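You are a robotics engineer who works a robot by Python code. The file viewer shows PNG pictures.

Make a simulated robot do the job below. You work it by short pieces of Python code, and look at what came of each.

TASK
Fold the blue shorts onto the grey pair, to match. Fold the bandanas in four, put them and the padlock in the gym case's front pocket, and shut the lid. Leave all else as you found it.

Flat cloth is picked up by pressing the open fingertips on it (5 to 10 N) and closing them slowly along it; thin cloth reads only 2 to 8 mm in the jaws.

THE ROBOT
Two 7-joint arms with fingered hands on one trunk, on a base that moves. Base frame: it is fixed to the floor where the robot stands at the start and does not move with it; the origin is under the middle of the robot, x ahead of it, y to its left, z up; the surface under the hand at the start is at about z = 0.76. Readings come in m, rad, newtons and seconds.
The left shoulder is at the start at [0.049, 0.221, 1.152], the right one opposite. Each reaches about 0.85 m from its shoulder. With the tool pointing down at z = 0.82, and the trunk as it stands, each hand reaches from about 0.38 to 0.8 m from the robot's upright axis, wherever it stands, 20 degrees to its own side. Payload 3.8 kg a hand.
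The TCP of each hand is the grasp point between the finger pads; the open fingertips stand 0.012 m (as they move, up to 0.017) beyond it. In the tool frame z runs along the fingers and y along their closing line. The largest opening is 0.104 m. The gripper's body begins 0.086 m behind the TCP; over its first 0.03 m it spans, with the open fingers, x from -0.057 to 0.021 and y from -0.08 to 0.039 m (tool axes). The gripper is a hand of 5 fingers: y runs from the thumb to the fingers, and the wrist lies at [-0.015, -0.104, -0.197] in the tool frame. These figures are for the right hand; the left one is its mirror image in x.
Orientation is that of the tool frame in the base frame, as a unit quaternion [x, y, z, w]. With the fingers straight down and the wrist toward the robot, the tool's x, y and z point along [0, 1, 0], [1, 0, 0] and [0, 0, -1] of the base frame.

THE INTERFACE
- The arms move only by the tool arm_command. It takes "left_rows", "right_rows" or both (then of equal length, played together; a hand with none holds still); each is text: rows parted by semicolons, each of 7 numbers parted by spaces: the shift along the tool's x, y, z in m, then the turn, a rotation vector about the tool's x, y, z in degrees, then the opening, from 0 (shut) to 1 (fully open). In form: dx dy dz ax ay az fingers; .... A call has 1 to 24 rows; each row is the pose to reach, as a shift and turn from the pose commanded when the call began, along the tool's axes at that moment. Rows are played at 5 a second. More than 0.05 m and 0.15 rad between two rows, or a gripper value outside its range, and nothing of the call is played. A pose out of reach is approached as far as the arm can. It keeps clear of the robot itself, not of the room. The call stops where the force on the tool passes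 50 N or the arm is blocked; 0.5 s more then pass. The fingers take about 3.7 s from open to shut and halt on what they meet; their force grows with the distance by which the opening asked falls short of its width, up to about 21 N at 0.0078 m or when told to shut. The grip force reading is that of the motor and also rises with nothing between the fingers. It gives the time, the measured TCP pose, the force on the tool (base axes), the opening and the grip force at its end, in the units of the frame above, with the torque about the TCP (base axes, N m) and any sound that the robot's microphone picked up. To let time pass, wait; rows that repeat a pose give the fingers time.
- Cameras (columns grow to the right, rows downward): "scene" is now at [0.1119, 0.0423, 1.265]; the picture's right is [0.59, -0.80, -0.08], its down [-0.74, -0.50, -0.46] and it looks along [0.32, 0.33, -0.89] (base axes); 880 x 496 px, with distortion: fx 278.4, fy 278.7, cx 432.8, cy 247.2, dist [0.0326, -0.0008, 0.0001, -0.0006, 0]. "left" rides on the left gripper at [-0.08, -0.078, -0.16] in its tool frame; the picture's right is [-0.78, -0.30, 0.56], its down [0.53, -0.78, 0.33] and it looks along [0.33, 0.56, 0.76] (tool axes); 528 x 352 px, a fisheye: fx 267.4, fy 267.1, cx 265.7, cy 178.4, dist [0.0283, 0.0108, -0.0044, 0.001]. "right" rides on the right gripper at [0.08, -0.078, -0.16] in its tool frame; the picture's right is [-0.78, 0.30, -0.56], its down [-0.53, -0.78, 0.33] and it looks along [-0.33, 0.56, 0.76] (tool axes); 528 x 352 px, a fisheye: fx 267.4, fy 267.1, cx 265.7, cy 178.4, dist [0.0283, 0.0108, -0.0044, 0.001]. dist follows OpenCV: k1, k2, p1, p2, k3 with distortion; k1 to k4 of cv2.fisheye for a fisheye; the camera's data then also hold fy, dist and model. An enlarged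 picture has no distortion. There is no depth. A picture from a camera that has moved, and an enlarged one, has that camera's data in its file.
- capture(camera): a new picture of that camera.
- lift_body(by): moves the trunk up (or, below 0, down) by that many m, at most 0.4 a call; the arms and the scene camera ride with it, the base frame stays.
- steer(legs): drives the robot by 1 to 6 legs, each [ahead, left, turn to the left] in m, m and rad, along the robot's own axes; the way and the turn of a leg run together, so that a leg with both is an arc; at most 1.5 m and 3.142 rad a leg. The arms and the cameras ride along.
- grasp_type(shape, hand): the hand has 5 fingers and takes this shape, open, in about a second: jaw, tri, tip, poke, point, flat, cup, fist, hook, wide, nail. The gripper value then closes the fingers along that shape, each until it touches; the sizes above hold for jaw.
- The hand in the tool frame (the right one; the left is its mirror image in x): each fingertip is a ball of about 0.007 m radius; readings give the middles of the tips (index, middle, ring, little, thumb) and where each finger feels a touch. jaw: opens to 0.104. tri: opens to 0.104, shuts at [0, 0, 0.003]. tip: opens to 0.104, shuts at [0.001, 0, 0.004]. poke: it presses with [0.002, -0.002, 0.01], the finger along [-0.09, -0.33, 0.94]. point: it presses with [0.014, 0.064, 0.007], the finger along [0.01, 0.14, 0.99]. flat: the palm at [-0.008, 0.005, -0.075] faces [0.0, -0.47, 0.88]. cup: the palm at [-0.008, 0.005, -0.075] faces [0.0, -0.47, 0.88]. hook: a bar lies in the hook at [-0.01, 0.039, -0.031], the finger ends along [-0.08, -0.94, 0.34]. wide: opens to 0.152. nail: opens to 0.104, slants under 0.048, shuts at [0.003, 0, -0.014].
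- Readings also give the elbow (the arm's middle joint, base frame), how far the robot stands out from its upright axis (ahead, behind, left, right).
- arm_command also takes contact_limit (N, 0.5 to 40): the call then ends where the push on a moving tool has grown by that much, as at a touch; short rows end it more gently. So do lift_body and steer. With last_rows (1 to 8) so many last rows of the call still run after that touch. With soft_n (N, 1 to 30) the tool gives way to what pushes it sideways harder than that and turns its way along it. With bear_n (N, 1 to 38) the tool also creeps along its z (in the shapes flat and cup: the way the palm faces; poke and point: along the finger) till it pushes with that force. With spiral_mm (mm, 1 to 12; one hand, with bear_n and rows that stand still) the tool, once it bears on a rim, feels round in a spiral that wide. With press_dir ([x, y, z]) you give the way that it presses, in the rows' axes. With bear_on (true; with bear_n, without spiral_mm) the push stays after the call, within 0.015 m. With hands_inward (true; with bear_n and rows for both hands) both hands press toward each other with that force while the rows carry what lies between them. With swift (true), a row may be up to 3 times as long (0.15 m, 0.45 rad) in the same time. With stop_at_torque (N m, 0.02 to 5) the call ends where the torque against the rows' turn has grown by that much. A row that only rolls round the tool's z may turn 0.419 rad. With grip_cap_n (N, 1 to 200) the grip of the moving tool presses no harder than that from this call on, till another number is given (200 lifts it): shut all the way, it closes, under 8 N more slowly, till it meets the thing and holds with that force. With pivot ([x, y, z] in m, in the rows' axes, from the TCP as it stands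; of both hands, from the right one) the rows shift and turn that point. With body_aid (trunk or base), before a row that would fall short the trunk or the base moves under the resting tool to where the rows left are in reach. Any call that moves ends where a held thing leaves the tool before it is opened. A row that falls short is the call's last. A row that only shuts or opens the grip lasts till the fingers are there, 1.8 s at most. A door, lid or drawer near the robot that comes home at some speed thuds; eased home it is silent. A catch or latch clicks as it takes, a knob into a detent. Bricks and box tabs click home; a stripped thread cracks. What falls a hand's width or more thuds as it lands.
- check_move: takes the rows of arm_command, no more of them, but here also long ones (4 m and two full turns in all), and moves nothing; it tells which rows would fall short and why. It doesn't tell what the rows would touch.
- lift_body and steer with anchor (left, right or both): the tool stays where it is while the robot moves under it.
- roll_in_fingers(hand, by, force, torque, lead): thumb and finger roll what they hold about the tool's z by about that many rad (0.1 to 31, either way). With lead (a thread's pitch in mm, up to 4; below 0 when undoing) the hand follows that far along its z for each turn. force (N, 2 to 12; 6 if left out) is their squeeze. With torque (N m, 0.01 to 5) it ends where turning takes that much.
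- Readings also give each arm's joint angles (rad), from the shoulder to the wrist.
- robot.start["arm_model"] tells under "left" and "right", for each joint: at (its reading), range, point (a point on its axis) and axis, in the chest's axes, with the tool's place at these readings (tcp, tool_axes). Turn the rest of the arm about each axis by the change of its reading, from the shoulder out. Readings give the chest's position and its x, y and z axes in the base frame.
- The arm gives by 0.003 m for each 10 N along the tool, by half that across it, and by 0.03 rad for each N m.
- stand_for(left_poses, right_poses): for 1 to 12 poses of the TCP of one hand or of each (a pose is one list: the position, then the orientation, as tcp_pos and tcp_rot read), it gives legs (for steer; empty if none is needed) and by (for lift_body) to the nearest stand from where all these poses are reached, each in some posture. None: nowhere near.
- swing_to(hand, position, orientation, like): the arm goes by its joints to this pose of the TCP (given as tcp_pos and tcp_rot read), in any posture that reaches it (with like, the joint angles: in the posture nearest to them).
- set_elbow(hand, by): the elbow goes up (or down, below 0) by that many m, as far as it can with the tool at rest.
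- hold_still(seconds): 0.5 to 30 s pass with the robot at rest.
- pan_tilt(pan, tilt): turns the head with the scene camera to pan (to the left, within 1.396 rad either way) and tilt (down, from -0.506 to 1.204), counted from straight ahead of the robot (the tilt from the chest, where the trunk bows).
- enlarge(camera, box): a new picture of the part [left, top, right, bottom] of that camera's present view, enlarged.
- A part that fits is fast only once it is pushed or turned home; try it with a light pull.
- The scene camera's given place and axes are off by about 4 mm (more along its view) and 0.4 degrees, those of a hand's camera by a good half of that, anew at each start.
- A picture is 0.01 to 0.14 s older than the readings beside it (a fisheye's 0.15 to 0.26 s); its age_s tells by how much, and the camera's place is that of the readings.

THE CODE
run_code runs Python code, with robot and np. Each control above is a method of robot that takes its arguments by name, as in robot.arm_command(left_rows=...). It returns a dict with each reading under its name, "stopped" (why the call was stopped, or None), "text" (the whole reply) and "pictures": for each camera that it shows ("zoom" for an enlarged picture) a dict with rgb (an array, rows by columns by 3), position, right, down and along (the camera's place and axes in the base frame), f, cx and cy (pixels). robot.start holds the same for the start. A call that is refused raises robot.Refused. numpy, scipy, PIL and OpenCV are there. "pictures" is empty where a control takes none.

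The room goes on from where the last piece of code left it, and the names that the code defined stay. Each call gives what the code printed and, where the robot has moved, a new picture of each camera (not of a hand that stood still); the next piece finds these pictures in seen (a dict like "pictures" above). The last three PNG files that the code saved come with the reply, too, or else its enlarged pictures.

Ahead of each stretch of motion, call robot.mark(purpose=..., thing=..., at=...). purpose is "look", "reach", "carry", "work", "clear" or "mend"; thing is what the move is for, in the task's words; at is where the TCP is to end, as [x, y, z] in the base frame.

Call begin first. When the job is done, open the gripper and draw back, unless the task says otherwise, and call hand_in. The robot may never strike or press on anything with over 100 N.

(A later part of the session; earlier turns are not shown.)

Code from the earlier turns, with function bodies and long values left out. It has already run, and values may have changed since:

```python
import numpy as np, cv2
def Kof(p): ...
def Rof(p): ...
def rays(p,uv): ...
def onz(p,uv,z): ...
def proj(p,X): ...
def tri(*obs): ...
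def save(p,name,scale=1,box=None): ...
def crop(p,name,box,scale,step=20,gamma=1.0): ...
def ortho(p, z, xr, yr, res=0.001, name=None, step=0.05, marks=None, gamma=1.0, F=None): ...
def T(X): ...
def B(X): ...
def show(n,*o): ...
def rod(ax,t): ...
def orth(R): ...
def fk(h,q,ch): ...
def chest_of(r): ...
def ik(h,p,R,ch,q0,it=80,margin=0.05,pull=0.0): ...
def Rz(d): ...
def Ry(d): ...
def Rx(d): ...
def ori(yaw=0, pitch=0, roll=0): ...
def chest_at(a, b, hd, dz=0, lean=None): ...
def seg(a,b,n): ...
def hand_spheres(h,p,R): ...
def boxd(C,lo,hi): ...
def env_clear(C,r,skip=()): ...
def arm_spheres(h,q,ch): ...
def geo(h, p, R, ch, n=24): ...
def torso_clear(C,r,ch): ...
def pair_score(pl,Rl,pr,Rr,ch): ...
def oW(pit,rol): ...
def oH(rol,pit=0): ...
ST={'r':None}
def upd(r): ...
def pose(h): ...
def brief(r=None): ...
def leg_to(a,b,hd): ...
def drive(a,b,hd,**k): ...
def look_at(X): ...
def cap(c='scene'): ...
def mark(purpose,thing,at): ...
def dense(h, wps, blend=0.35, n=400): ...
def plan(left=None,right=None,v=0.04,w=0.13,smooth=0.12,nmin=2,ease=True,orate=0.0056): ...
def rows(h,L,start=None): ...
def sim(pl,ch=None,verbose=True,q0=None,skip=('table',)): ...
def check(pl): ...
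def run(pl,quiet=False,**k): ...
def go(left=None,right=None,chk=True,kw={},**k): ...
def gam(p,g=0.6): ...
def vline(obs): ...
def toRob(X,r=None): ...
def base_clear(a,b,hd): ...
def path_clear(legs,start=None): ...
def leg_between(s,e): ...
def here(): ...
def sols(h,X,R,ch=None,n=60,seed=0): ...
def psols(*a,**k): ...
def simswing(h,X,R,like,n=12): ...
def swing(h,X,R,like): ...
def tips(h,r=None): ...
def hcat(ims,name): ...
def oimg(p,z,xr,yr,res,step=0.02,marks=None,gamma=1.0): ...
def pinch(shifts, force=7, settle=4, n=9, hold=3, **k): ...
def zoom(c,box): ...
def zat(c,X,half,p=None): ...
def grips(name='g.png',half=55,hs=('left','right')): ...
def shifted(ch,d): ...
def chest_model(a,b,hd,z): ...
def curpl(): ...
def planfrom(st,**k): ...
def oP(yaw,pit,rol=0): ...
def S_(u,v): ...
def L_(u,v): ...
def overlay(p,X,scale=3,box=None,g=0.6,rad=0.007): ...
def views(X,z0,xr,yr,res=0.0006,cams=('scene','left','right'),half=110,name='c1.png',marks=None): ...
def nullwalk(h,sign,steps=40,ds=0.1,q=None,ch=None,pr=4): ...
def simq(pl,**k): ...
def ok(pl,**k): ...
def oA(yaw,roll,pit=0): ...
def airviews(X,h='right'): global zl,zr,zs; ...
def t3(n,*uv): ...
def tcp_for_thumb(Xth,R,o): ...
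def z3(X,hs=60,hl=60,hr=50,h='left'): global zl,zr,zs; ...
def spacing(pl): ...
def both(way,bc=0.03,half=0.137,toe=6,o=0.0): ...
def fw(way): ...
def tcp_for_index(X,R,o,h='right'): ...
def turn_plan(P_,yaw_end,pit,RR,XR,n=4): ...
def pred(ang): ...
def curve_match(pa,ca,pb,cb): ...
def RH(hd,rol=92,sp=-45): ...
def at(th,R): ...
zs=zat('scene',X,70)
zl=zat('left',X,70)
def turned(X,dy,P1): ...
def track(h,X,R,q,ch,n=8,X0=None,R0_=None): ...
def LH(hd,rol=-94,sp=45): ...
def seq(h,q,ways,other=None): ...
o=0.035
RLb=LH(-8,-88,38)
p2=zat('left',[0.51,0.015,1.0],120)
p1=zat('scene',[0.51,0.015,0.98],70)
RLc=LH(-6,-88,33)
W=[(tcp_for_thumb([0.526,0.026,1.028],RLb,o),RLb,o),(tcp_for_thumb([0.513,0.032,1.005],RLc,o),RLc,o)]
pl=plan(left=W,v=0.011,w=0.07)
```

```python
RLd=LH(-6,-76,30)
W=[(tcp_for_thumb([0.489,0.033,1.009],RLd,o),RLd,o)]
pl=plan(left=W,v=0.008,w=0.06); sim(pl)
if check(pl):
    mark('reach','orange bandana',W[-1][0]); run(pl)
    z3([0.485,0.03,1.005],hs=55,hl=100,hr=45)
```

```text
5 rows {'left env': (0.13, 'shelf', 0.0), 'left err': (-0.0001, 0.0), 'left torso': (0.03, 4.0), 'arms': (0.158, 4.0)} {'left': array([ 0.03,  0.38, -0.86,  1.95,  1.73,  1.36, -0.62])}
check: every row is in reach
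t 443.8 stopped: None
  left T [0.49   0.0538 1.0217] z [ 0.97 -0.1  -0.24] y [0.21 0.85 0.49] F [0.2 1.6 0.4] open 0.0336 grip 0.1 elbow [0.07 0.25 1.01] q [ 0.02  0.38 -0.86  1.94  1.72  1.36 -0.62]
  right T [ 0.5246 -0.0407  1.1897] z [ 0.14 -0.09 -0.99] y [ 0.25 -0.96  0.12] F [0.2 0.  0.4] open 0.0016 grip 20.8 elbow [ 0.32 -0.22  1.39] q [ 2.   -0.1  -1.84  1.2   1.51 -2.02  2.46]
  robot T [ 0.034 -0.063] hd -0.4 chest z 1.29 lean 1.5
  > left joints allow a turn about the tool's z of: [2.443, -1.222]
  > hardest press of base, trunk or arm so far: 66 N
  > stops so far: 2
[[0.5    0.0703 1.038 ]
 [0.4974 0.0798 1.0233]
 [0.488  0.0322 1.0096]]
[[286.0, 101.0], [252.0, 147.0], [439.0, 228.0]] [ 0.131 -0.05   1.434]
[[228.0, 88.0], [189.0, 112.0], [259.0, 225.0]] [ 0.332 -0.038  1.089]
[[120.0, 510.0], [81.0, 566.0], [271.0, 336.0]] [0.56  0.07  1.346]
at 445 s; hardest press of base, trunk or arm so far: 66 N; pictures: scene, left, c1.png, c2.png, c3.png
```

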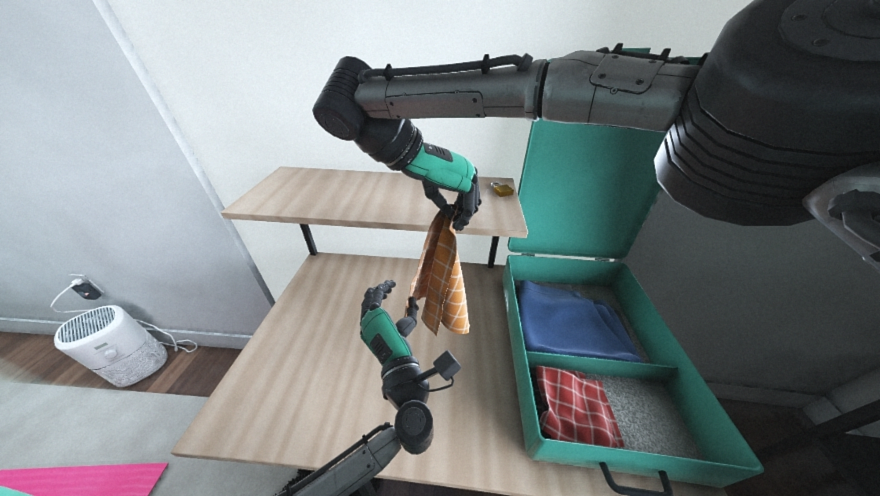

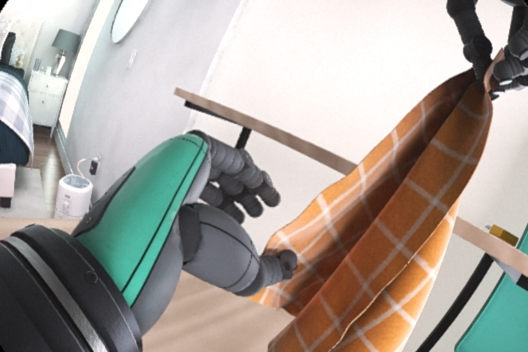

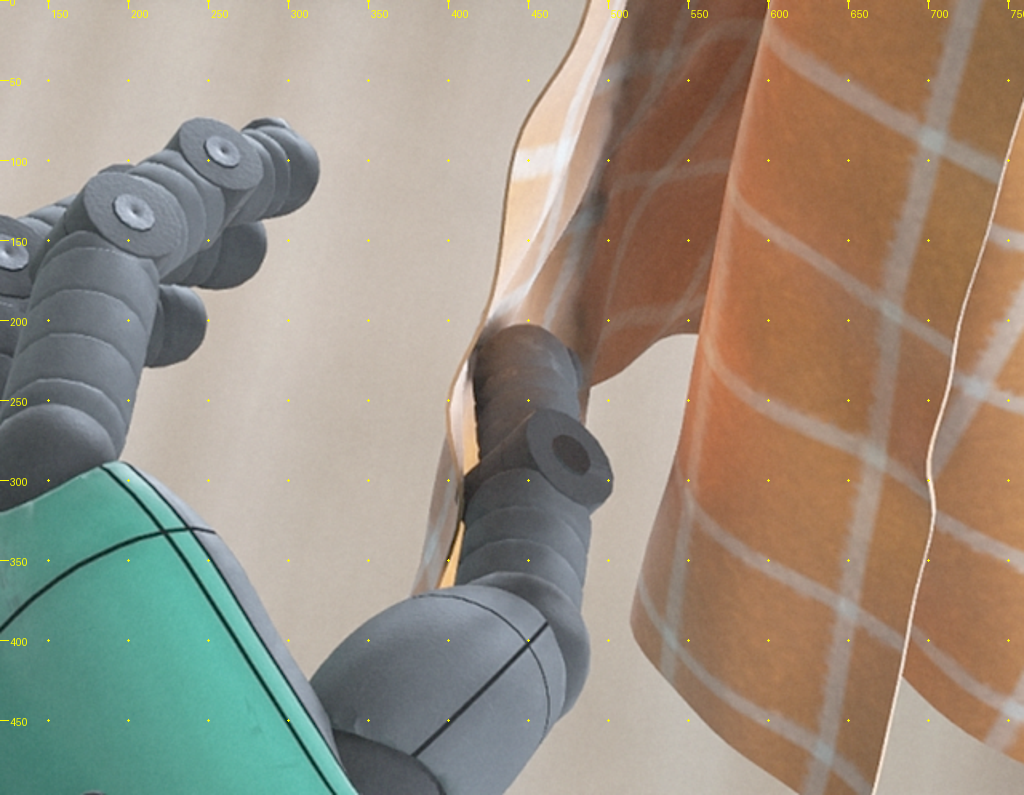

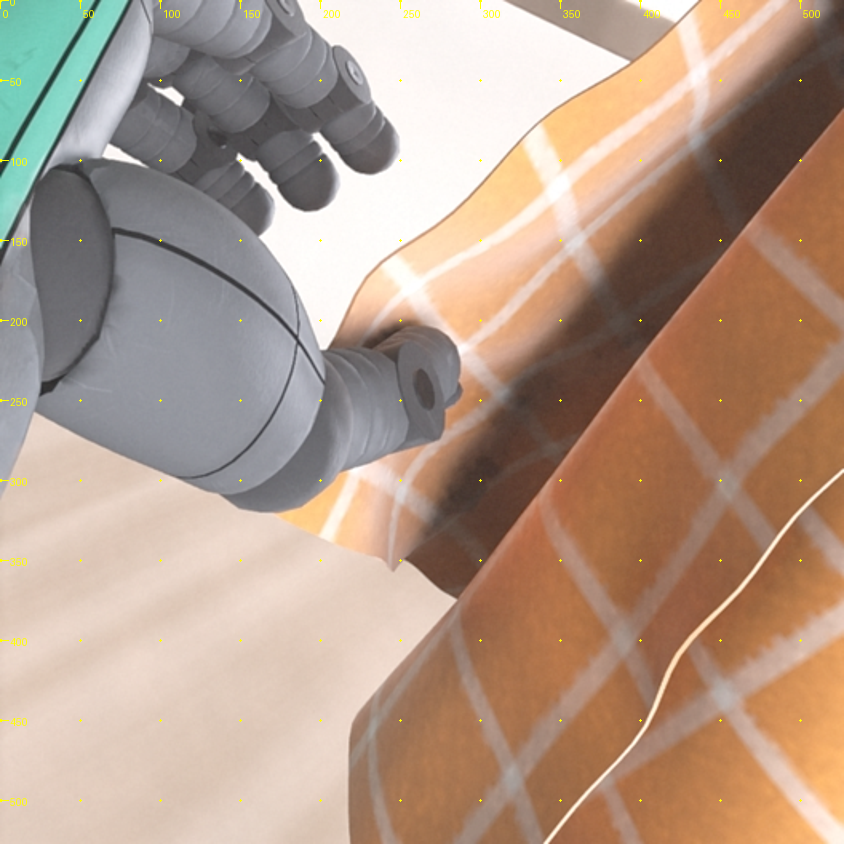

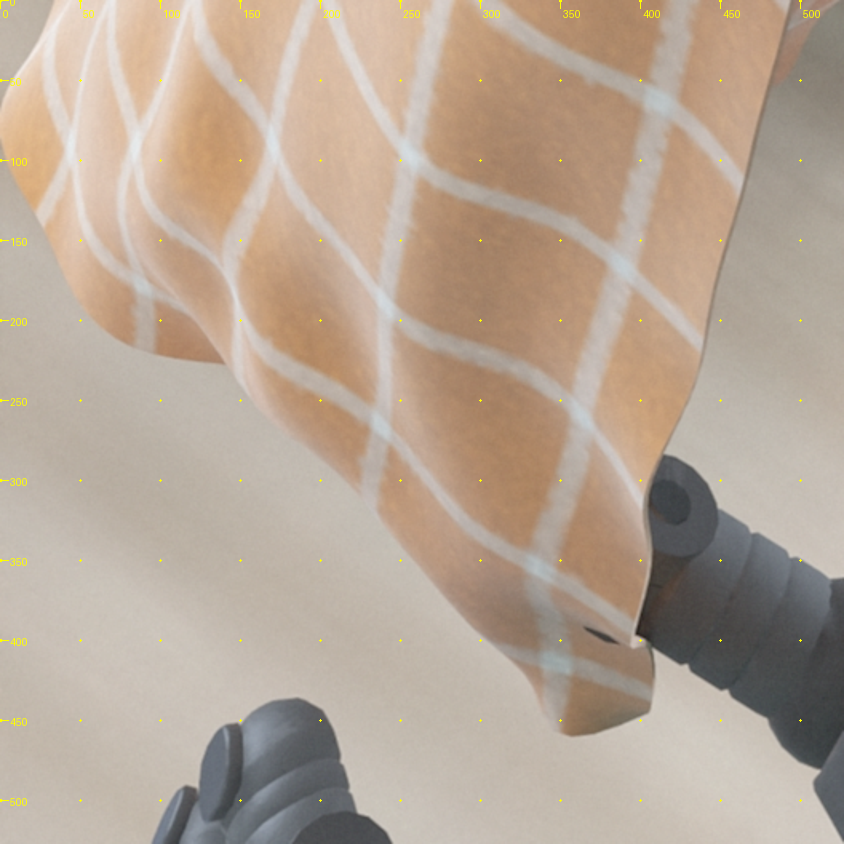

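```python
e7=t3('e7',(441,100),(332,82),(402,318)); e8=t3('e8',(402,255),(242,162),(398,398))
t3('l1_7',(466,95),(348,117),(362,260)); l18=t3('l1_8',None,(258,180),(337,357)); t3('l2_8',None,(290,220),(238,266))
cr=t3('corner',None,(165,318),(405,445)); t3('l1hem',None,(204,337),(350,457))
th=tips('left')[4]; u=(e7-e8)/np.linalg.norm(e7-e8); d=th-e8; print(u.round(2),'along from e8',d@u,'depth',np.linalg.norm((d-(d@u)*u)[[0,2]]))
```

```text
e7 [0.4789 0.0254 1.0632] [0.0024, 0.0016, 0.0026]
e8 [0.4608 0.0322 1.0339] [0.003, 0.0008, 0.0027]
l1_7 [0.49   0.0211 1.0543] [0.0028, 0.0016, 0.0034]
l1_8 [0.4759 0.0312 1.027 ] [0.0015, 0.0015]
l2_8 [0.5031 0.0278 1.0106] [0.002, 0.002]
corner [0.4439 0.0284 0.9954] [0.0032, 0.0032]
l1hem [0.4551 0.0295 0.9891] [0.0102, 0.0102]
[ 0.52 -0.19  0.83] along from e8 -0.006264784345814732 depth 0.03594220188870375
at 445 s; hardest press of base, trunk or arm so far: 66 N; pictures: none, as the robot has not moved
```

```python
p,R=pose('left'); s=-0.012*R[:,1]; n=8
pl={'left':[(p+s*(i+1)/n,R,0.035*(1-(i+1)/n)) for i in range(n)]+[(p+s,R,0.0)]*3}
mark('reach','orange bandana',T(p+s)); run(pl)
z3(T(pose('left')[0]),hs=55,hl=90,hr=45)
```

```text
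t 447.2 stopped: None
  left T [0.488  0.0447 1.0164] z [ 0.97 -0.1  -0.24] y [0.21 0.85 0.49] F [0.2 1.5 0.4] open 0.0 grip 21.3 elbow [0.07 0.24 1.01] q [ 0.02  0.35 -0.87  1.91  1.7   1.37 -0.61]
  right T [ 0.5248 -0.0409  1.1896] z [ 0.14 -0.09 -0.99] y [ 0.25 -0.96  0.12] F [ 0.1 -0.1  0.4] open 0.0016 grip 21.2 elbow [ 0.32 -0.22  1.39] q [ 2.   -0.1  -1.84  1.2   1.51 -2.02  2.46]
  robot T [ 0.034 -0.063] hd -0.4 chest z 1.29 lean 1.5
  > left joints allow a turn about the tool's z of: [2.443, -1.047]
  > hardest press of base, trunk or arm so far: 66 N
  > stops so far: 2
[[0.4948 0.0456 1.0211]
 [0.4905 0.0502 1.006 ]
 [0.4902 0.0398 1.0116]]
[[443.0, 219.0], [426.0, 272.0], [465.0, 261.0]] [ 0.131 -0.05   1.434]
[[280.0, 228.0], [240.0, 267.0], [273.0, 269.0]] [ 0.33  -0.048  1.083]
[[258.0, 351.0], [244.0, 382.0], [283.0, 335.0]] [0.56  0.07  1.346]
at 448 s; hardest press of base, trunk or arm so far: 66 N; pictures: scene, left, c1.png, c2.png, c3.png
```

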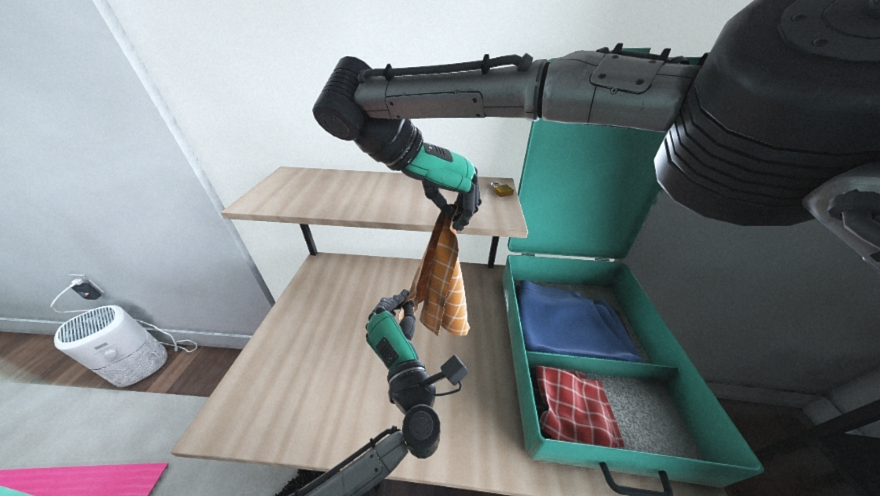

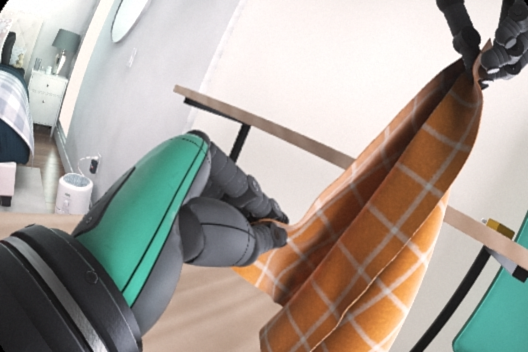

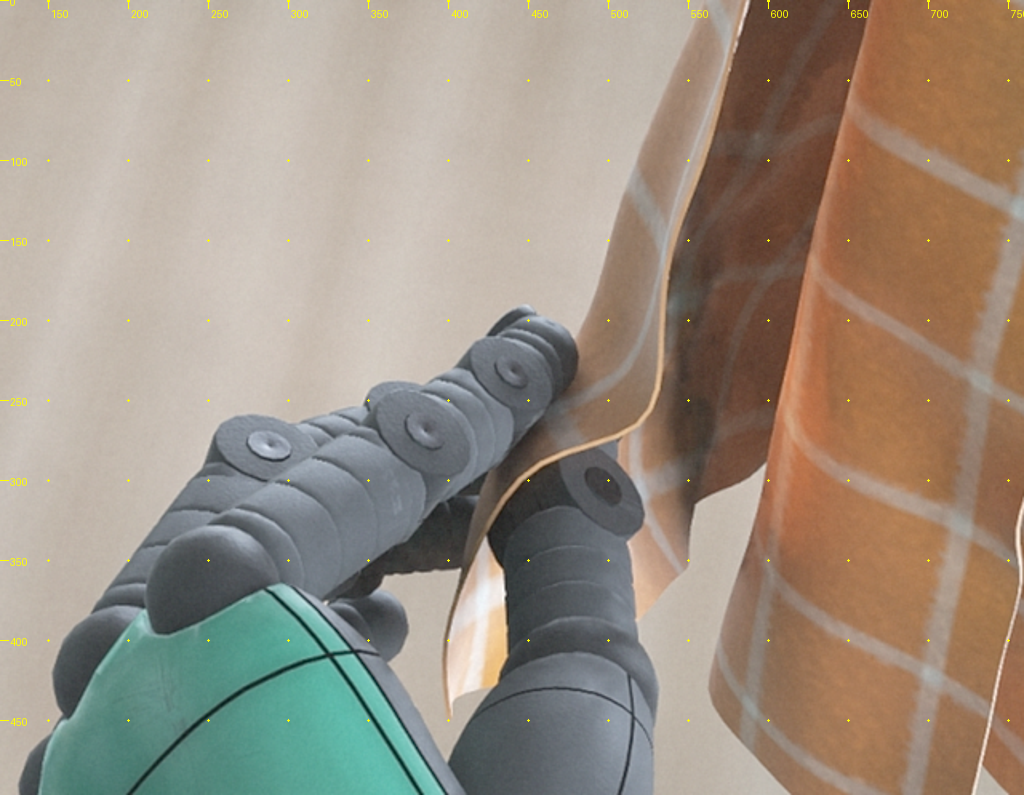

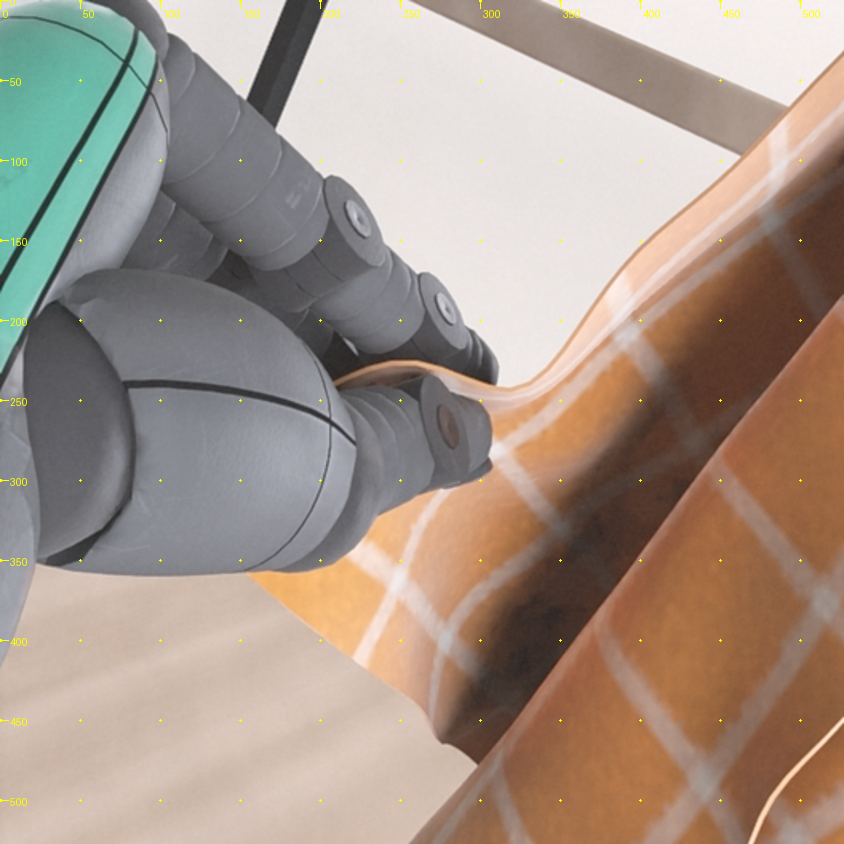

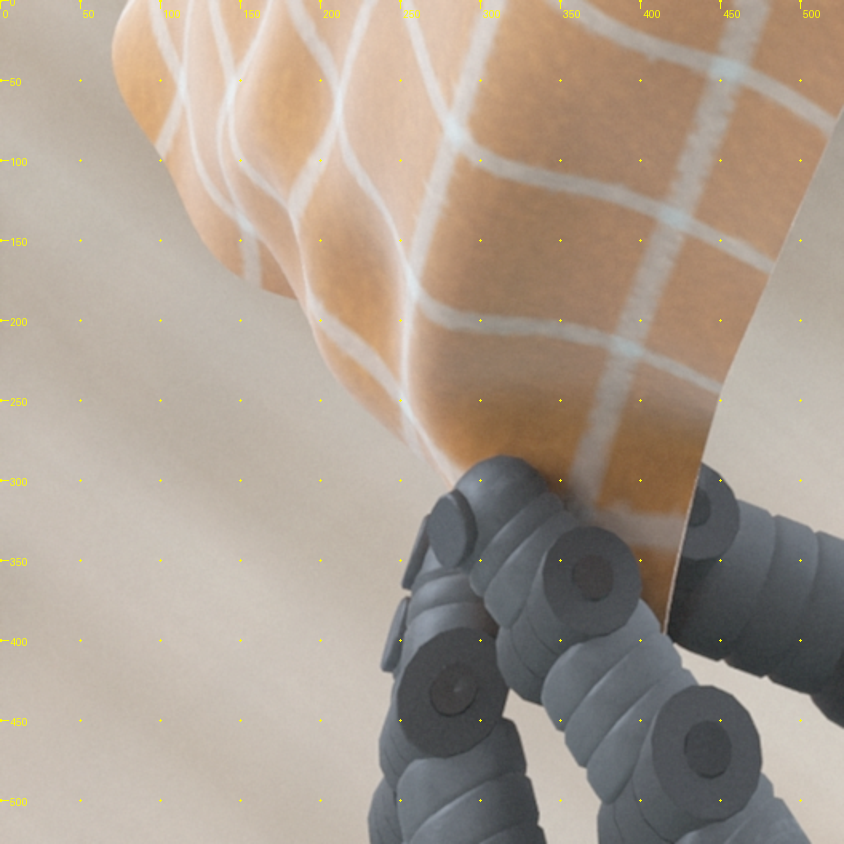

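```python
Lw=[([0.47,0.085,1.04],oA(55,-68)@Rz(28),0.0),([0.435,0.12,1.06],oA(22,-38)@Rz(12),0.0),([0.39,0.143,1.06],oP(-10,-12),0.0)]
Rw=[([0.49,-0.05,1.16],oP(-35,5,-5),0.0),([0.44,-0.06,1.12],oP(-5,-3,0),0.0),([0.39,-0.067,1.08],oP(10,-12),0.0)]
pl=plan(left=Lw,right=Rw,v=0.025,w=0.11); sim(pl); print(spacing(pl)); print(check(pl))
```

```text
23 rows {'left env': (0.147, 'shelf', 6.0), 'left err': (-0.075, 22.0), 'left torso': (0.025, 0.0), 'right env': (0.143, 'shelf', 5.0), 'right err': (-0.0002, 20.0), 'right torso': (0.035, 0.0), 'arms': (0.055, 15.0)} {'left': array([-0.25,  2.52, -0.19,  2.34,  2.81, -0.08, -0.34]), 'right': array([ 2.01,  0.57, -1.93,  2.2 ,  1.33, -1.18,  1.53])}
[0.196 0.194 0.191 0.187 0.185 0.183 0.182 0.181 0.181 0.181 0.182 0.184 0.186 0.189 0.192 0.194 0.197 0.2   0.203 0.206 0.209 0.211 0.211]
check: left hand would fall short: row 13, 14, 15, 16, 17, 18, 19, 20, 21, 22, 23 (row 13: joint 4, 5 at its end (1 is at the shoulder); short by 0.011 m and 0.14 rad; another posture of the arm reaches the last pose; with body_aid the robot looks for a place from which the rows are in reach)
False
at 448 s; hardest press of base, trunk or arm so far: 66 N; pictures: scene
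```

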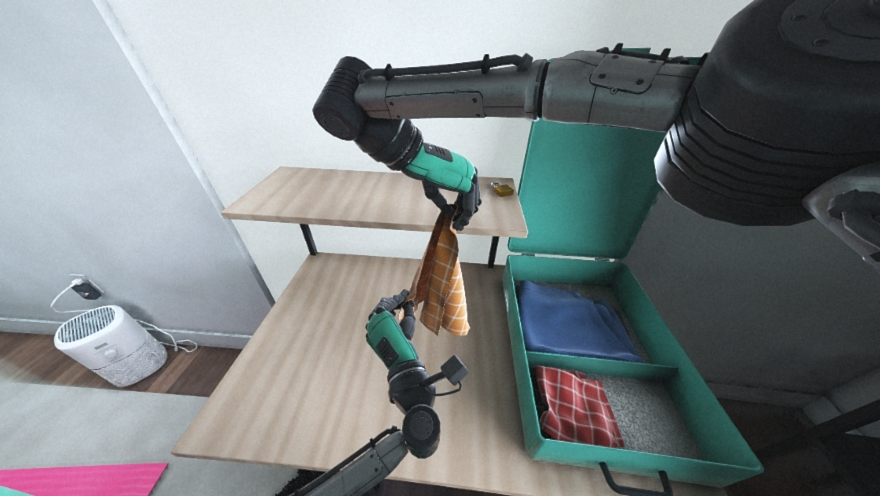

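```python
ch=chest_of(ST['r']); ql=np.array(ST['r']['left_joint angles'])
XF=np.array([0.40,0.143,1.06]); RF=oP(-10,-8)
psols('left',XF,RF,n=30)
for like in ([0.73,1.44,-0.74,2.37,1.17,-1.25,0.77],[0.6,1.2,-0.7,2.3,1.2,-1.5,0.6]):
    qf,e=ik('left',B(XF),RF,ch,like); print(qf.round(2),e)
    for t in np.linspace(0,1,9):
        q=ql+(qf-ql)*t; f=fk('left',q,ch); print('  ',q.round(2),T(f[0]).round(3),'z',T(f[1][:,2]).round(2),'idx',T(-f[1][:,0]).round(2),'elb',T(f[2][3]).round(2))
```

```text
[ 0.38  1.07 -0.35  2.41  0.94 -1.55  0.74] elbow [0.13 0.41 1.16] env 0.171 shelf torso 0.166 margin 0.1
   [-0.67  1.91  0.59  2.41  1.19 -0.97  1.07] elbow [0.14 0.43 1.36] env 0.171 shelf torso 0.166 margin 0.1
   [ 1.08  1.36 -1.11  2.41  1.09 -1.27  0.91] elbow [0.13 0.44 1.26] env 0.171 shelf torso 0.166 margin 0.1
   [ 0.33  1.   -0.29  2.41 -2.24  1.61 -2.45] elbow [0.13 0.4  1.14] env 0.171 shelf torso 0.166 margin 0.1
   [ 0.84  1.32 -0.86  2.41 -2.08  1.33 -2.26] elbow [0.13 0.44 1.24] env 0.171 shelf torso 0.166 margin 0.1
   [ 0.21  0.56 -0.1   2.41  0.63 -1.89  0.4 ] elbow [0.13 0.32 1.05] env 0.171 shelf torso 0.125 margin 0.1
   [ 1.66  1.38 -1.71  2.41 -2.02  1.18 -2.18] elbow [0.14 0.44 1.29] env 0.171 shelf torso 0.166 margin 0.1
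   [-1.05  1.8   0.99  2.41  1.15 -1.1   1.  ] elbow [0.14 0.44 1.32] env 0.171 shelf torso 0.166 margin 0.1
   [-0.32  2.47  0.13  2.41 -1.86  0.46 -1.81] elbow [0.16 0.34 1.5 ] env 0.171 shelf torso 0.141 margin 0.1
[ 0.75  1.3  -0.76  2.41  1.05 -1.35  0.87] 5.374989749290746e-05
   [ 0.02  0.35 -0.87  1.91  1.7   1.37 -0.61] [0.488 0.045 1.016] z [ 0.97 -0.1  -0.24] idx [ 0.16 -0.52  0.84] elb [0.07 0.24 1.01]
   [ 0.11  0.47 -0.86  1.97  1.62  1.03 -0.43] [ 0.511 -0.002  1.088] z [ 0.9  -0.44 -0.03] idx [-0.23 -0.52  0.82] elb [0.09 0.27 1.02]
   [ 0.2   0.59 -0.85  2.04  1.54  0.69 -0.24] [ 0.502 -0.051  1.135] z [ 0.68 -0.73  0.01] idx [-0.5  -0.45  0.74] elb [0.12 0.31 1.04]
   [ 0.3   0.71 -0.83  2.1   1.45  0.35 -0.06] [ 0.473 -0.088  1.15 ] z [ 0.41 -0.91 -0.11] idx [-0.65 -0.37  0.66] elb [0.13 0.33 1.07]
   [ 0.39  0.82 -0.82  2.16  1.37  0.01  0.13] [ 0.442 -0.1    1.135] z [ 0.17 -0.92 -0.35] idx [-0.7  -0.36  0.62] elb [0.15 0.36 1.1 ]
   [ 0.48  0.94 -0.81  2.22  1.29 -0.33  0.31] [ 0.418 -0.08   1.102] z [ 0.   -0.79 -0.61] idx [-0.67 -0.46  0.58] elb [0.15 0.39 1.13]
   [ 0.57  1.06 -0.79  2.29  1.21 -0.67  0.5 ] [ 0.407 -0.029  1.069] z [-0.08 -0.55 -0.83] idx [-0.59 -0.64  0.49] elb [0.15 0.41 1.16]
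   [ 0.66  1.18 -0.78  2.35  1.13 -1.01  0.68] [0.404 0.049 1.052] z [-0.12 -0.27 -0.96] idx [-0.43 -0.85  0.3 ] elb [0.15 0.42 1.2 ]
   [ 0.75  1.3  -0.76  2.41  1.05 -1.35  0.87] [0.4   0.143 1.06 ] z [-0.14  0.   -0.99] idx [-0.17 -0.98  0.02] elb [0.13 0.44 1.23]
[ 0.62  1.25 -0.62  2.41  1.03 -1.4   0.84] 8.593404781254067e-07
   [ 0.02  0.35 -0.87  1.91  1.7   1.37 -0.61] [0.488 0.045 1.016] z [ 0.97 -0.1  -0.24] idx [ 0.16 -0.52  0.84] elb [0.07 0.24 1.01]
   [ 0.1   0.46 -0.84  1.97  1.61  1.02 -0.43] [0.512 0.002 1.085] z [ 0.9  -0.43 -0.04] idx [-0.22 -0.52  0.82] elb [0.09 0.27 1.02]
   [ 0.17  0.58 -0.81  2.04  1.53  0.68 -0.25] [ 0.505 -0.044  1.132] z [ 0.69 -0.72  0.01] idx [-0.48 -0.46  0.74] elb [0.11 0.3  1.04]
   [ 0.25  0.69 -0.78  2.1   1.45  0.33 -0.07] [ 0.478 -0.079  1.147] z [ 0.43 -0.89 -0.11] idx [-0.63 -0.39  0.67] elb [0.12 0.33 1.06]
   [ 0.32  0.8  -0.75  2.16  1.36 -0.02  0.11] [ 0.448 -0.092  1.133] z [ 0.19 -0.92 -0.35] idx [-0.68 -0.38  0.63] elb [0.13 0.36 1.09]
   [ 0.39  0.91 -0.72  2.22  1.28 -0.36  0.29] [ 0.424 -0.074  1.102] z [ 0.03 -0.79 -0.61] idx [-0.66 -0.47  0.58] elb [0.14 0.38 1.12]
   [ 0.47  1.02 -0.69  2.29  1.19 -0.71  0.48] [ 0.411 -0.025  1.069] z [-0.07 -0.56 -0.83] idx [-0.58 -0.65  0.49] elb [0.14 0.4  1.15]
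   [ 0.54  1.14 -0.65  2.35  1.11 -1.05  0.66] [0.406 0.051 1.052] z [-0.12 -0.28 -0.95] idx [-0.42 -0.86  0.3 ] elb [0.14 0.42 1.18]
   [ 0.62  1.25 -0.62  2.41  1.03 -1.4   0.84] [0.4   0.143 1.06 ] z [-0.14 -0.   -0.99] idx [-0.17 -0.98  0.02] elb [0.13 0.43 1.21]
at 448 s; hardest press of base, trunk or arm so far: 66 N; pictures: none, as the robot has not moved
```

```python
qf,e=ik('left',B(XF),RF,ch,[0.6,1.2,-0.7,2.3,1.2,-1.5,0.6])
Rq=lambda t: fk('left',ql+(qf-ql)*t,ch)[1]
for name,Lw in (('a',[([0.48,0.055,1.045],Rq(0.27),0.0),([0.46,0.075,1.06],Rq(0.5),0.0),([0.43,0.11,1.06],Rq(0.75),0.0),(XF,RF,0.0)]),
                ('b',[([0.48,0.06,1.04],oA(45,-82)@Rz(25),0.0),([0.465,0.085,1.055],oA(12,-72)@Rz(15),0.0),([0.435,0.115,1.06],oA(0,-35)@Rz(5),0.0),(XF,RF,0.0)])):
    Rw=[([0.50,-0.065,1.17],oP(-45,6,-5),0.0),([0.47,-0.08,1.14],oP(-18,2,0),0.0),([0.435,-0.078,1.105],oP(2,-4,0),0.0),([0.40,-0.067,1.08],oP(10,-8),0.0)]
    pl=plan(left=Lw,right=Rw,v=0.03,w=0.135); print(name); sim(pl); print(spacing(pl)); print(check(pl))
```

```text
a
24 rows {'left env': (0.105, 'shelf', 23.0), 'left err': (-0.1637, 23.0), 'left torso': (0.026, 0.0), 'right env': (0.141, 'shelf', 10.0), 'right err': (-0.0002, 1.0), 'right torso': (0.035, 0.0), 'arms': (0.128, 17.0)} {'left': array([ 2.28,  1.38, -2.52,  1.95, -1.13,  0.71,  2.95]), 'right': array([ 2.03,  0.56, -1.96,  2.21,  1.25, -1.17,  1.58])}
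[0.196 0.194 0.189 0.185 0.182 0.178 0.176 0.174 0.172 0.172 0.173 0.175 0.177 0.181 0.185 0.189 0.193 0.196 0.199 0.202 0.206 0.209 0.211 0.211]
check: left hand would fall short: row 18, 19, 20, 21, 22, 23, 24 (row 18: joint 7 at its end (1 is at the shoulder); short by 0.003 m and 0.052 rad; another posture of the arm reaches the last pose; with body_aid the robot looks for a place from which the rows are in reach)
False
b
22 rows {'left env': (0.123, 'shelf', 10.0), 'left err': (-0.0002, 12.0), 'left torso': (0.025, 0.0), 'right env': (0.141, 'shelf', 9.0), 'right err': (-0.0002, 16.0), 'right torso': (0.035, 0.0), 'arms': (0.022, 21.0)} {'left': array([ 0.76,  1.3 , -0.78,  2.41,  1.05, -1.35,  0.87]), 'right': array([ 2.03,  0.56, -1.96,  2.21,  1.25, -1.17,  1.58])}
[0.196 0.194 0.19  0.187 0.184 0.182 0.181 0.181 0.181 0.183 0.185 0.187 0.19  0.192 0.195 0.198 0.201 0.204 0.206 0.209 0.211 0.211]
check: every row is in reach
True
at 448 s; hardest press of base, trunk or arm so far: 66 N; pictures: scene
```

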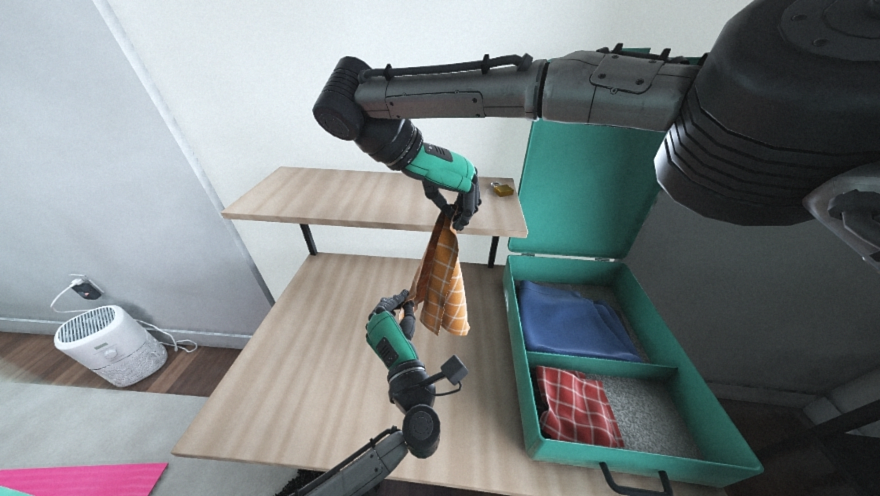

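```python
XF=np.array([0.405,0.145,1.06]); RF=oP(-12,-10)
Lw=[([0.48,0.06,1.04],oA(45,-82)@Rz(25),0.0),([0.465,0.085,1.055],oA(12,-72)@Rz(15),0.0),([0.435,0.115,1.06],oA(0,-35)@Rz(5),0.0),(XF,RF,0.0)]
Rw=[([0.50,-0.065,1.17],oP(-45,6,-5),0.0),([0.47,-0.08,1.14],oP(-18,2,0),0.0),([0.435,-0.078,1.105],oP(2,-4,0),0.0),([0.405,-0.068,1.08],oP(12,-10),0.0)]
pl=plan(left=Lw,right=Rw,v=0.03,w=0.13); sim(pl); print(spacing(pl))
if check(pl):
    mark('work','orange bandana',XF); run(pl)
    p1=zat('scene',[0.40,0.04,0.95],190); crop(p1,'c1.png',(0,0,880,497),1.3,step=50,gamma=0.7); grips('g.png',70)
```

```text
23 rows {'left env': (0.123, 'shelf', 10.0), 'left err': (-0.0002, 8.0), 'left torso': (0.025, 0.0), 'right env': (0.141, 'shelf', 9.0), 'right err': (-0.0002, 20.0), 'right torso': (0.035, 0.0), 'arms': (0.031, 22.0)} {'left': array([ 0.74,  1.27, -0.73,  2.36,  1.1 , -1.37,  0.79]), 'right': array([ 2.02,  0.57, -1.95,  2.18,  1.29, -1.14,  1.49])}
[0.196 0.194 0.191 0.187 0.185 0.183 0.181 0.181 0.181 0.182 0.184 0.186 0.188 0.191 0.193 0.196 0.199 0.202 0.206 0.209 0.212 0.214 0.214]
check: every row is in reach
t 452.6 stopped: None
  left T [0.4046 0.1448 1.0592] z [-0.18 -0.   -0.98] y [ 0.96 -0.21 -0.17] F [ 0.5 -0.  -0.2] open 0.0 grip 21.1 elbow [0.14 0.44 1.24] q [ 0.94  1.32 -0.95  2.36  1.14 -1.31  0.82]
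  right T [ 0.4056 -0.0673  1.0794] z [-0.17  0.   -0.98] y [ 0.96  0.21 -0.17] F [-0.7  0.5 -0.3] open 0.0016 grip 20.6 elbow [ 0.29 -0.42  1.37] q [ 1.96  0.59 -1.9   2.18  1.27 -1.18  1.48]
  robot T [ 0.034 -0.063] hd -0.4 chest z 1.2899 lean 1.5
  > left joints allow a turn about the tool's z of: [3.665, -2.443]
  > right joints allow a turn about the tool's z of: [2.443, -3.84]
  > hardest press of base, trunk or arm so far: 66 N
  > stops so far: 2
at 454 s; hardest press of base, trunk or arm so far: 66 N; pictures: scene, right, left, c1.png, g.png
```

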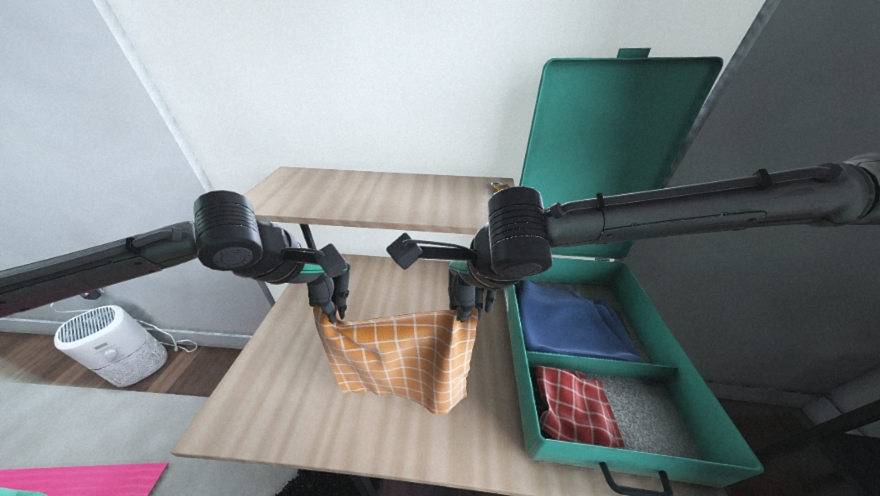

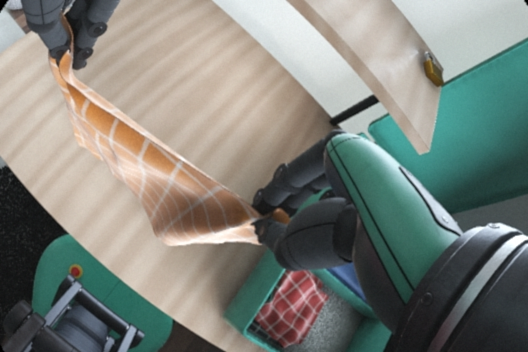

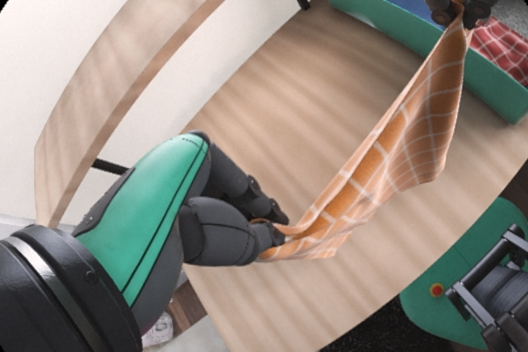

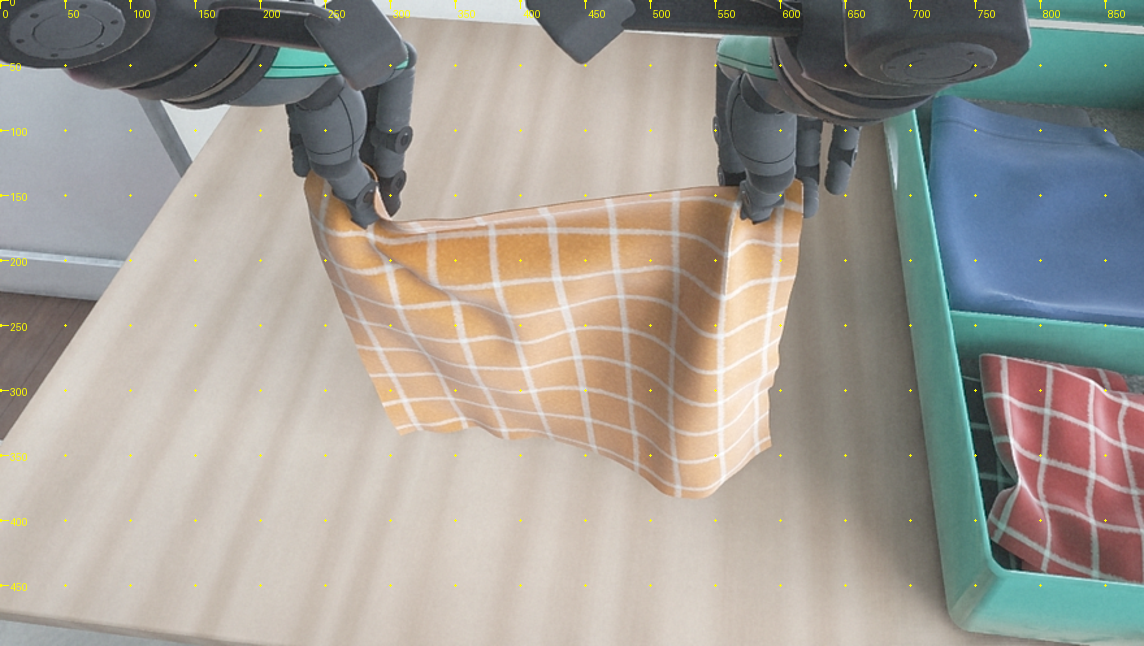

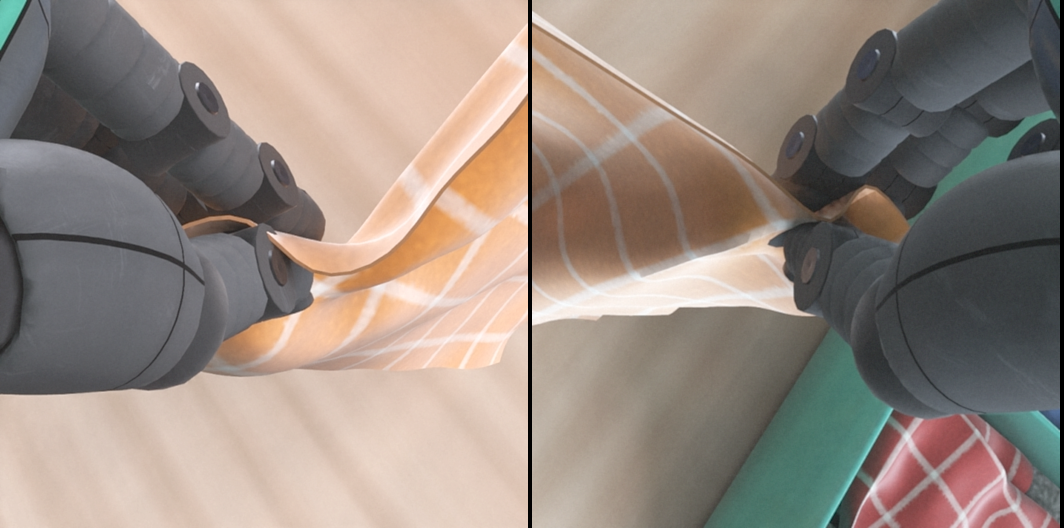

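```python
bL,bR=0.152,-0.072
Rw=[([0.382,bR,1.05],oP(10,-17),0.0),([0.385,bR,1.018],oP(10,-18),0.0),([0.55,bR,0.865],oP(10,-12),0.0),([0.66,bR,0.80],oP(10,3),0.0)]
Lw=[([0.382,bL,1.03],oP(-10,-17),0.0),([0.385,bL,0.998],oP(-10,-18),0.0),([0.536,bL,0.851],oP(-10,-12),0.0),([0.64,bL,0.797],oP(-10,3),0.0)]
pl=plan(left=Lw,right=Rw,v=0.024,w=0.1); print(spacing(pl)); good=ok(pl); print(good)
```

```text
[0.214 0.218 0.223 0.225 0.225 0.225 0.225 0.225 0.225 0.225 0.225 0.225 0.225 0.225 0.225 0.225 0.225 0.225 0.225 0.225]
20 rows {'left env': (0.068, 'shelf', 16.0), 'left err': (-0.0, 0.0), 'left torso': (0.118, 19.0), 'right env': (0.049, 'shelf', 16.0), 'right err': (-0.0001, 17.0), 'right torso': (0.053, 19.0), 'arms': (0.031, 0.0)} {'left': array([ 0.83,  0.56, -1.17,  1.05,  0.69, -0.57,  0.51]), 'right': array([ 1.23, -0.01, -2.1 ,  0.63,  1.  , -0.46,  1.12])}
check: every row is in reach
True
at 454 s; hardest press of base, trunk or arm so far: 66 N; pictures: scene
```

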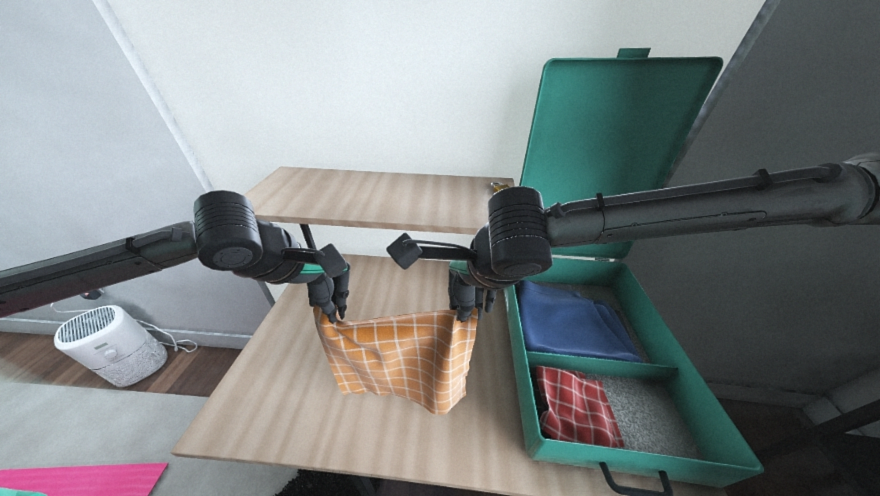

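```python
hcat([gam(zat('scene',tips('left')[4],45),0.7),gam(zat('scene',tips('right')[4],45),0.7)],'g.png')
pa=zat('scene',tips('left')[4],45); pb=zat('scene',tips('right')[4],45)
print(proj(pa,B(tips('left'))).round(0).tolist()); print(proj(pb,B(tips('right'))).round(0).tolist(), pa['f'], np.linalg.norm(pa['position']-B(tips('left')[4])))
crop(pa,'c1.png',(200,50,680,450),1.6,step=50,gamma=0.7); crop(pb,'c2.png',(200,50,680,450),1.6,step=50,gamma=0.7)
```

```text
[[509.0, 232.0], [398.0, 227.0], [333.0, 188.0], [247.0, 110.0], [442.0, 251.0]]
[[385.0, 261.0], [486.0, 239.0], [592.0, 250.0], [695.0, 176.0], [440.0, 255.0]] 2722.2 0.5041183444970556
at 454 s; hardest press of base, trunk or arm so far: 66 N; pictures: g.png, c1.png, c2.png
```

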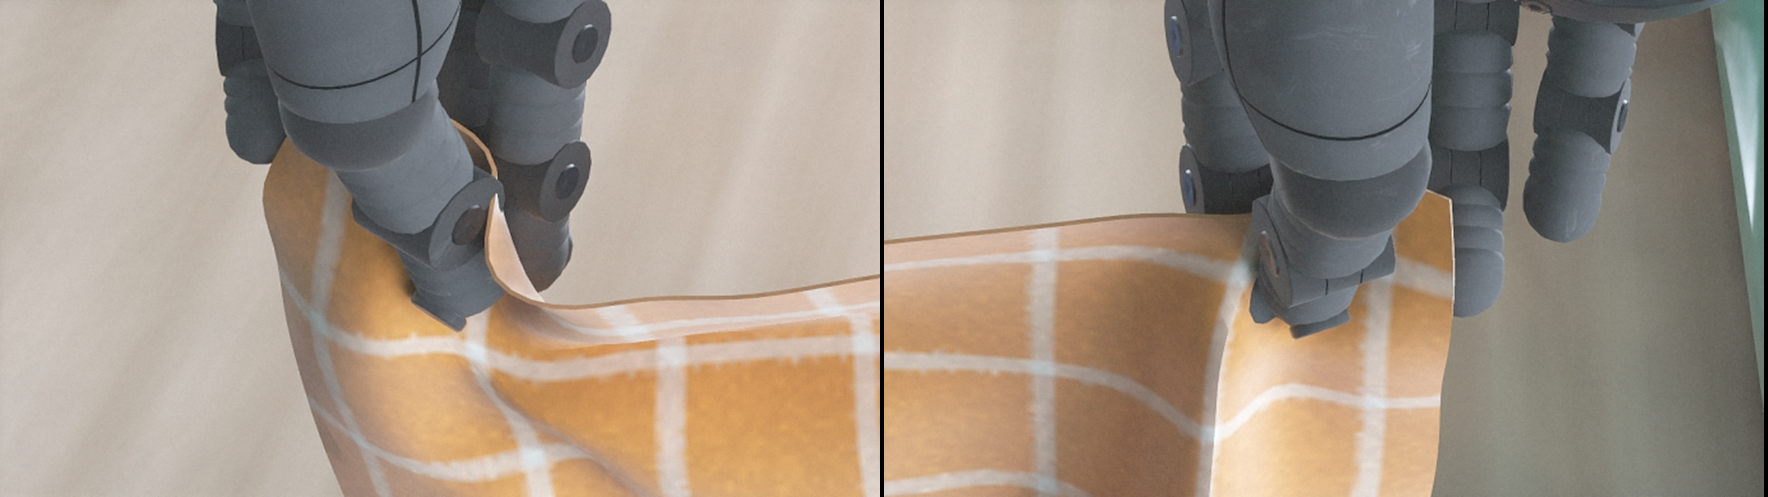

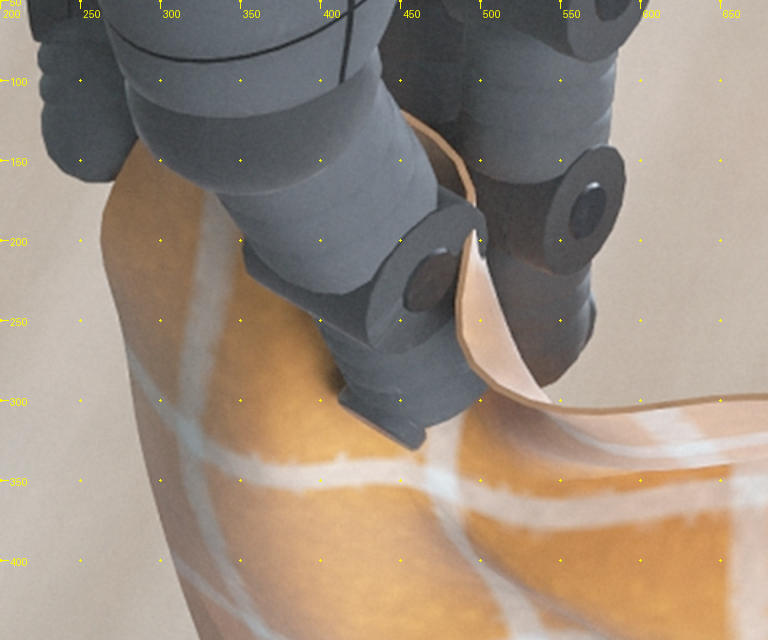

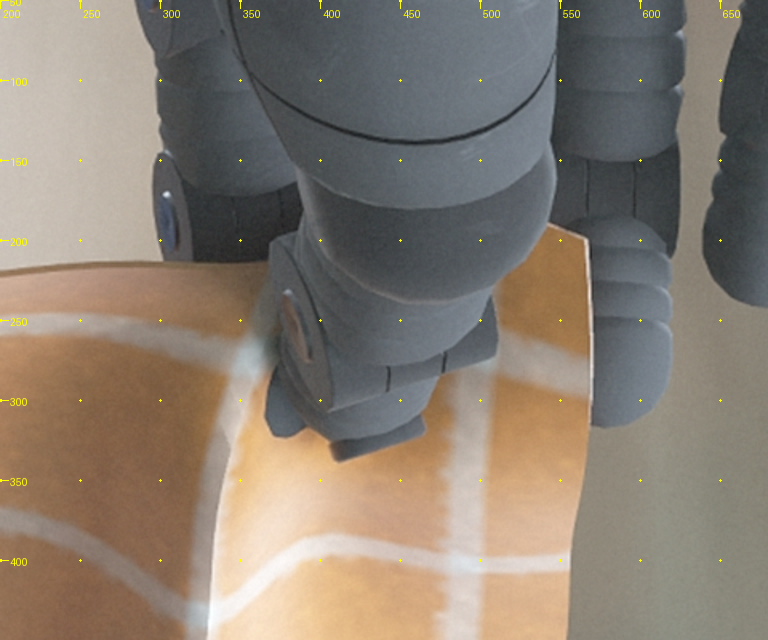

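```python
bL,bR=0.151,-0.070
Rw=[([0.382,bR,1.05],oP(10,-17),0.0),([0.385,bR,1.018],oP(10,-18),0.0),([0.55,bR,0.865],oP(10,-12),0.0),([0.66,bR,0.80],oP(10,3),0.0)]
Lw=[([0.382,bL,1.03],oP(-10,-17),0.0),([0.385,bL,0.998],oP(-10,-18),0.0),([0.536,bL,0.851],oP(-10,-12),0.0),([0.64,bL,0.797],oP(-10,3),0.0)]
pl=plan(left=Lw,right=Rw,v=0.022,w=0.1)
if ok(pl):
    mark('work','orange bandana',Rw[-1][0]); run(pl)
    views([0.53,0.04,0.77],0.763,(0.33,0.73),(-0.16,0.24),res=0.0007,half=130); grips('g.png',70)
```

```text
22 rows {'left env': (0.068, 'shelf', 18.0), 'left err': (-0.0002, 1.0), 'left torso': (0.117, 21.0), 'right env': (0.049, 'shelf', 18.0), 'right err': (-0.0002, 1.0), 'right torso': (0.052, 21.0), 'arms': (0.031, 0.0)} {'left': array([ 0.83,  0.56, -1.17,  1.05,  0.68, -0.57,  0.51]), 'right': array([ 1.23, -0.01, -2.1 ,  0.62,  1.  , -0.46,  1.11])}
check: every row is in reach
t 459.0 stopped: None
  left T [0.6398 0.1506 0.7973] z [ 0.05 -0.   -1.  ] y [ 0.98 -0.17  0.05] F [ 0.3  0.3 -0.4] open 0.0 grip 20.6 elbow [0.25 0.29 1.12] q [ 0.82  0.56 -1.16  1.06  0.69 -0.58  0.5 ]
  right T [ 0.6594 -0.0688  0.8004] z [ 0.05  0.   -1.  ] y [0.98 0.18 0.05] F [-0.2  0.3  0.2] open 0.0016 grip 21.5 elbow [ 0.32 -0.26  1.17] q [ 1.21  0.   -2.03  0.64  0.95 -0.48  1.09]
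  robot T [ 0.034 -0.063] hd -0.4 chest z 1.29 lean 1.5
  > left joints allow a turn about the tool's z of: [0.175, -1.396]
  > right joints allow a turn about the tool's z of: [0.524, -0.175]
  > hardest press of base, trunk or arm so far: 66 N
  > stops so far: 2
at 459 s; hardest press of base, trunk or arm so far: 66 N; pictures: scene, right, left, c1.png, g.png
```

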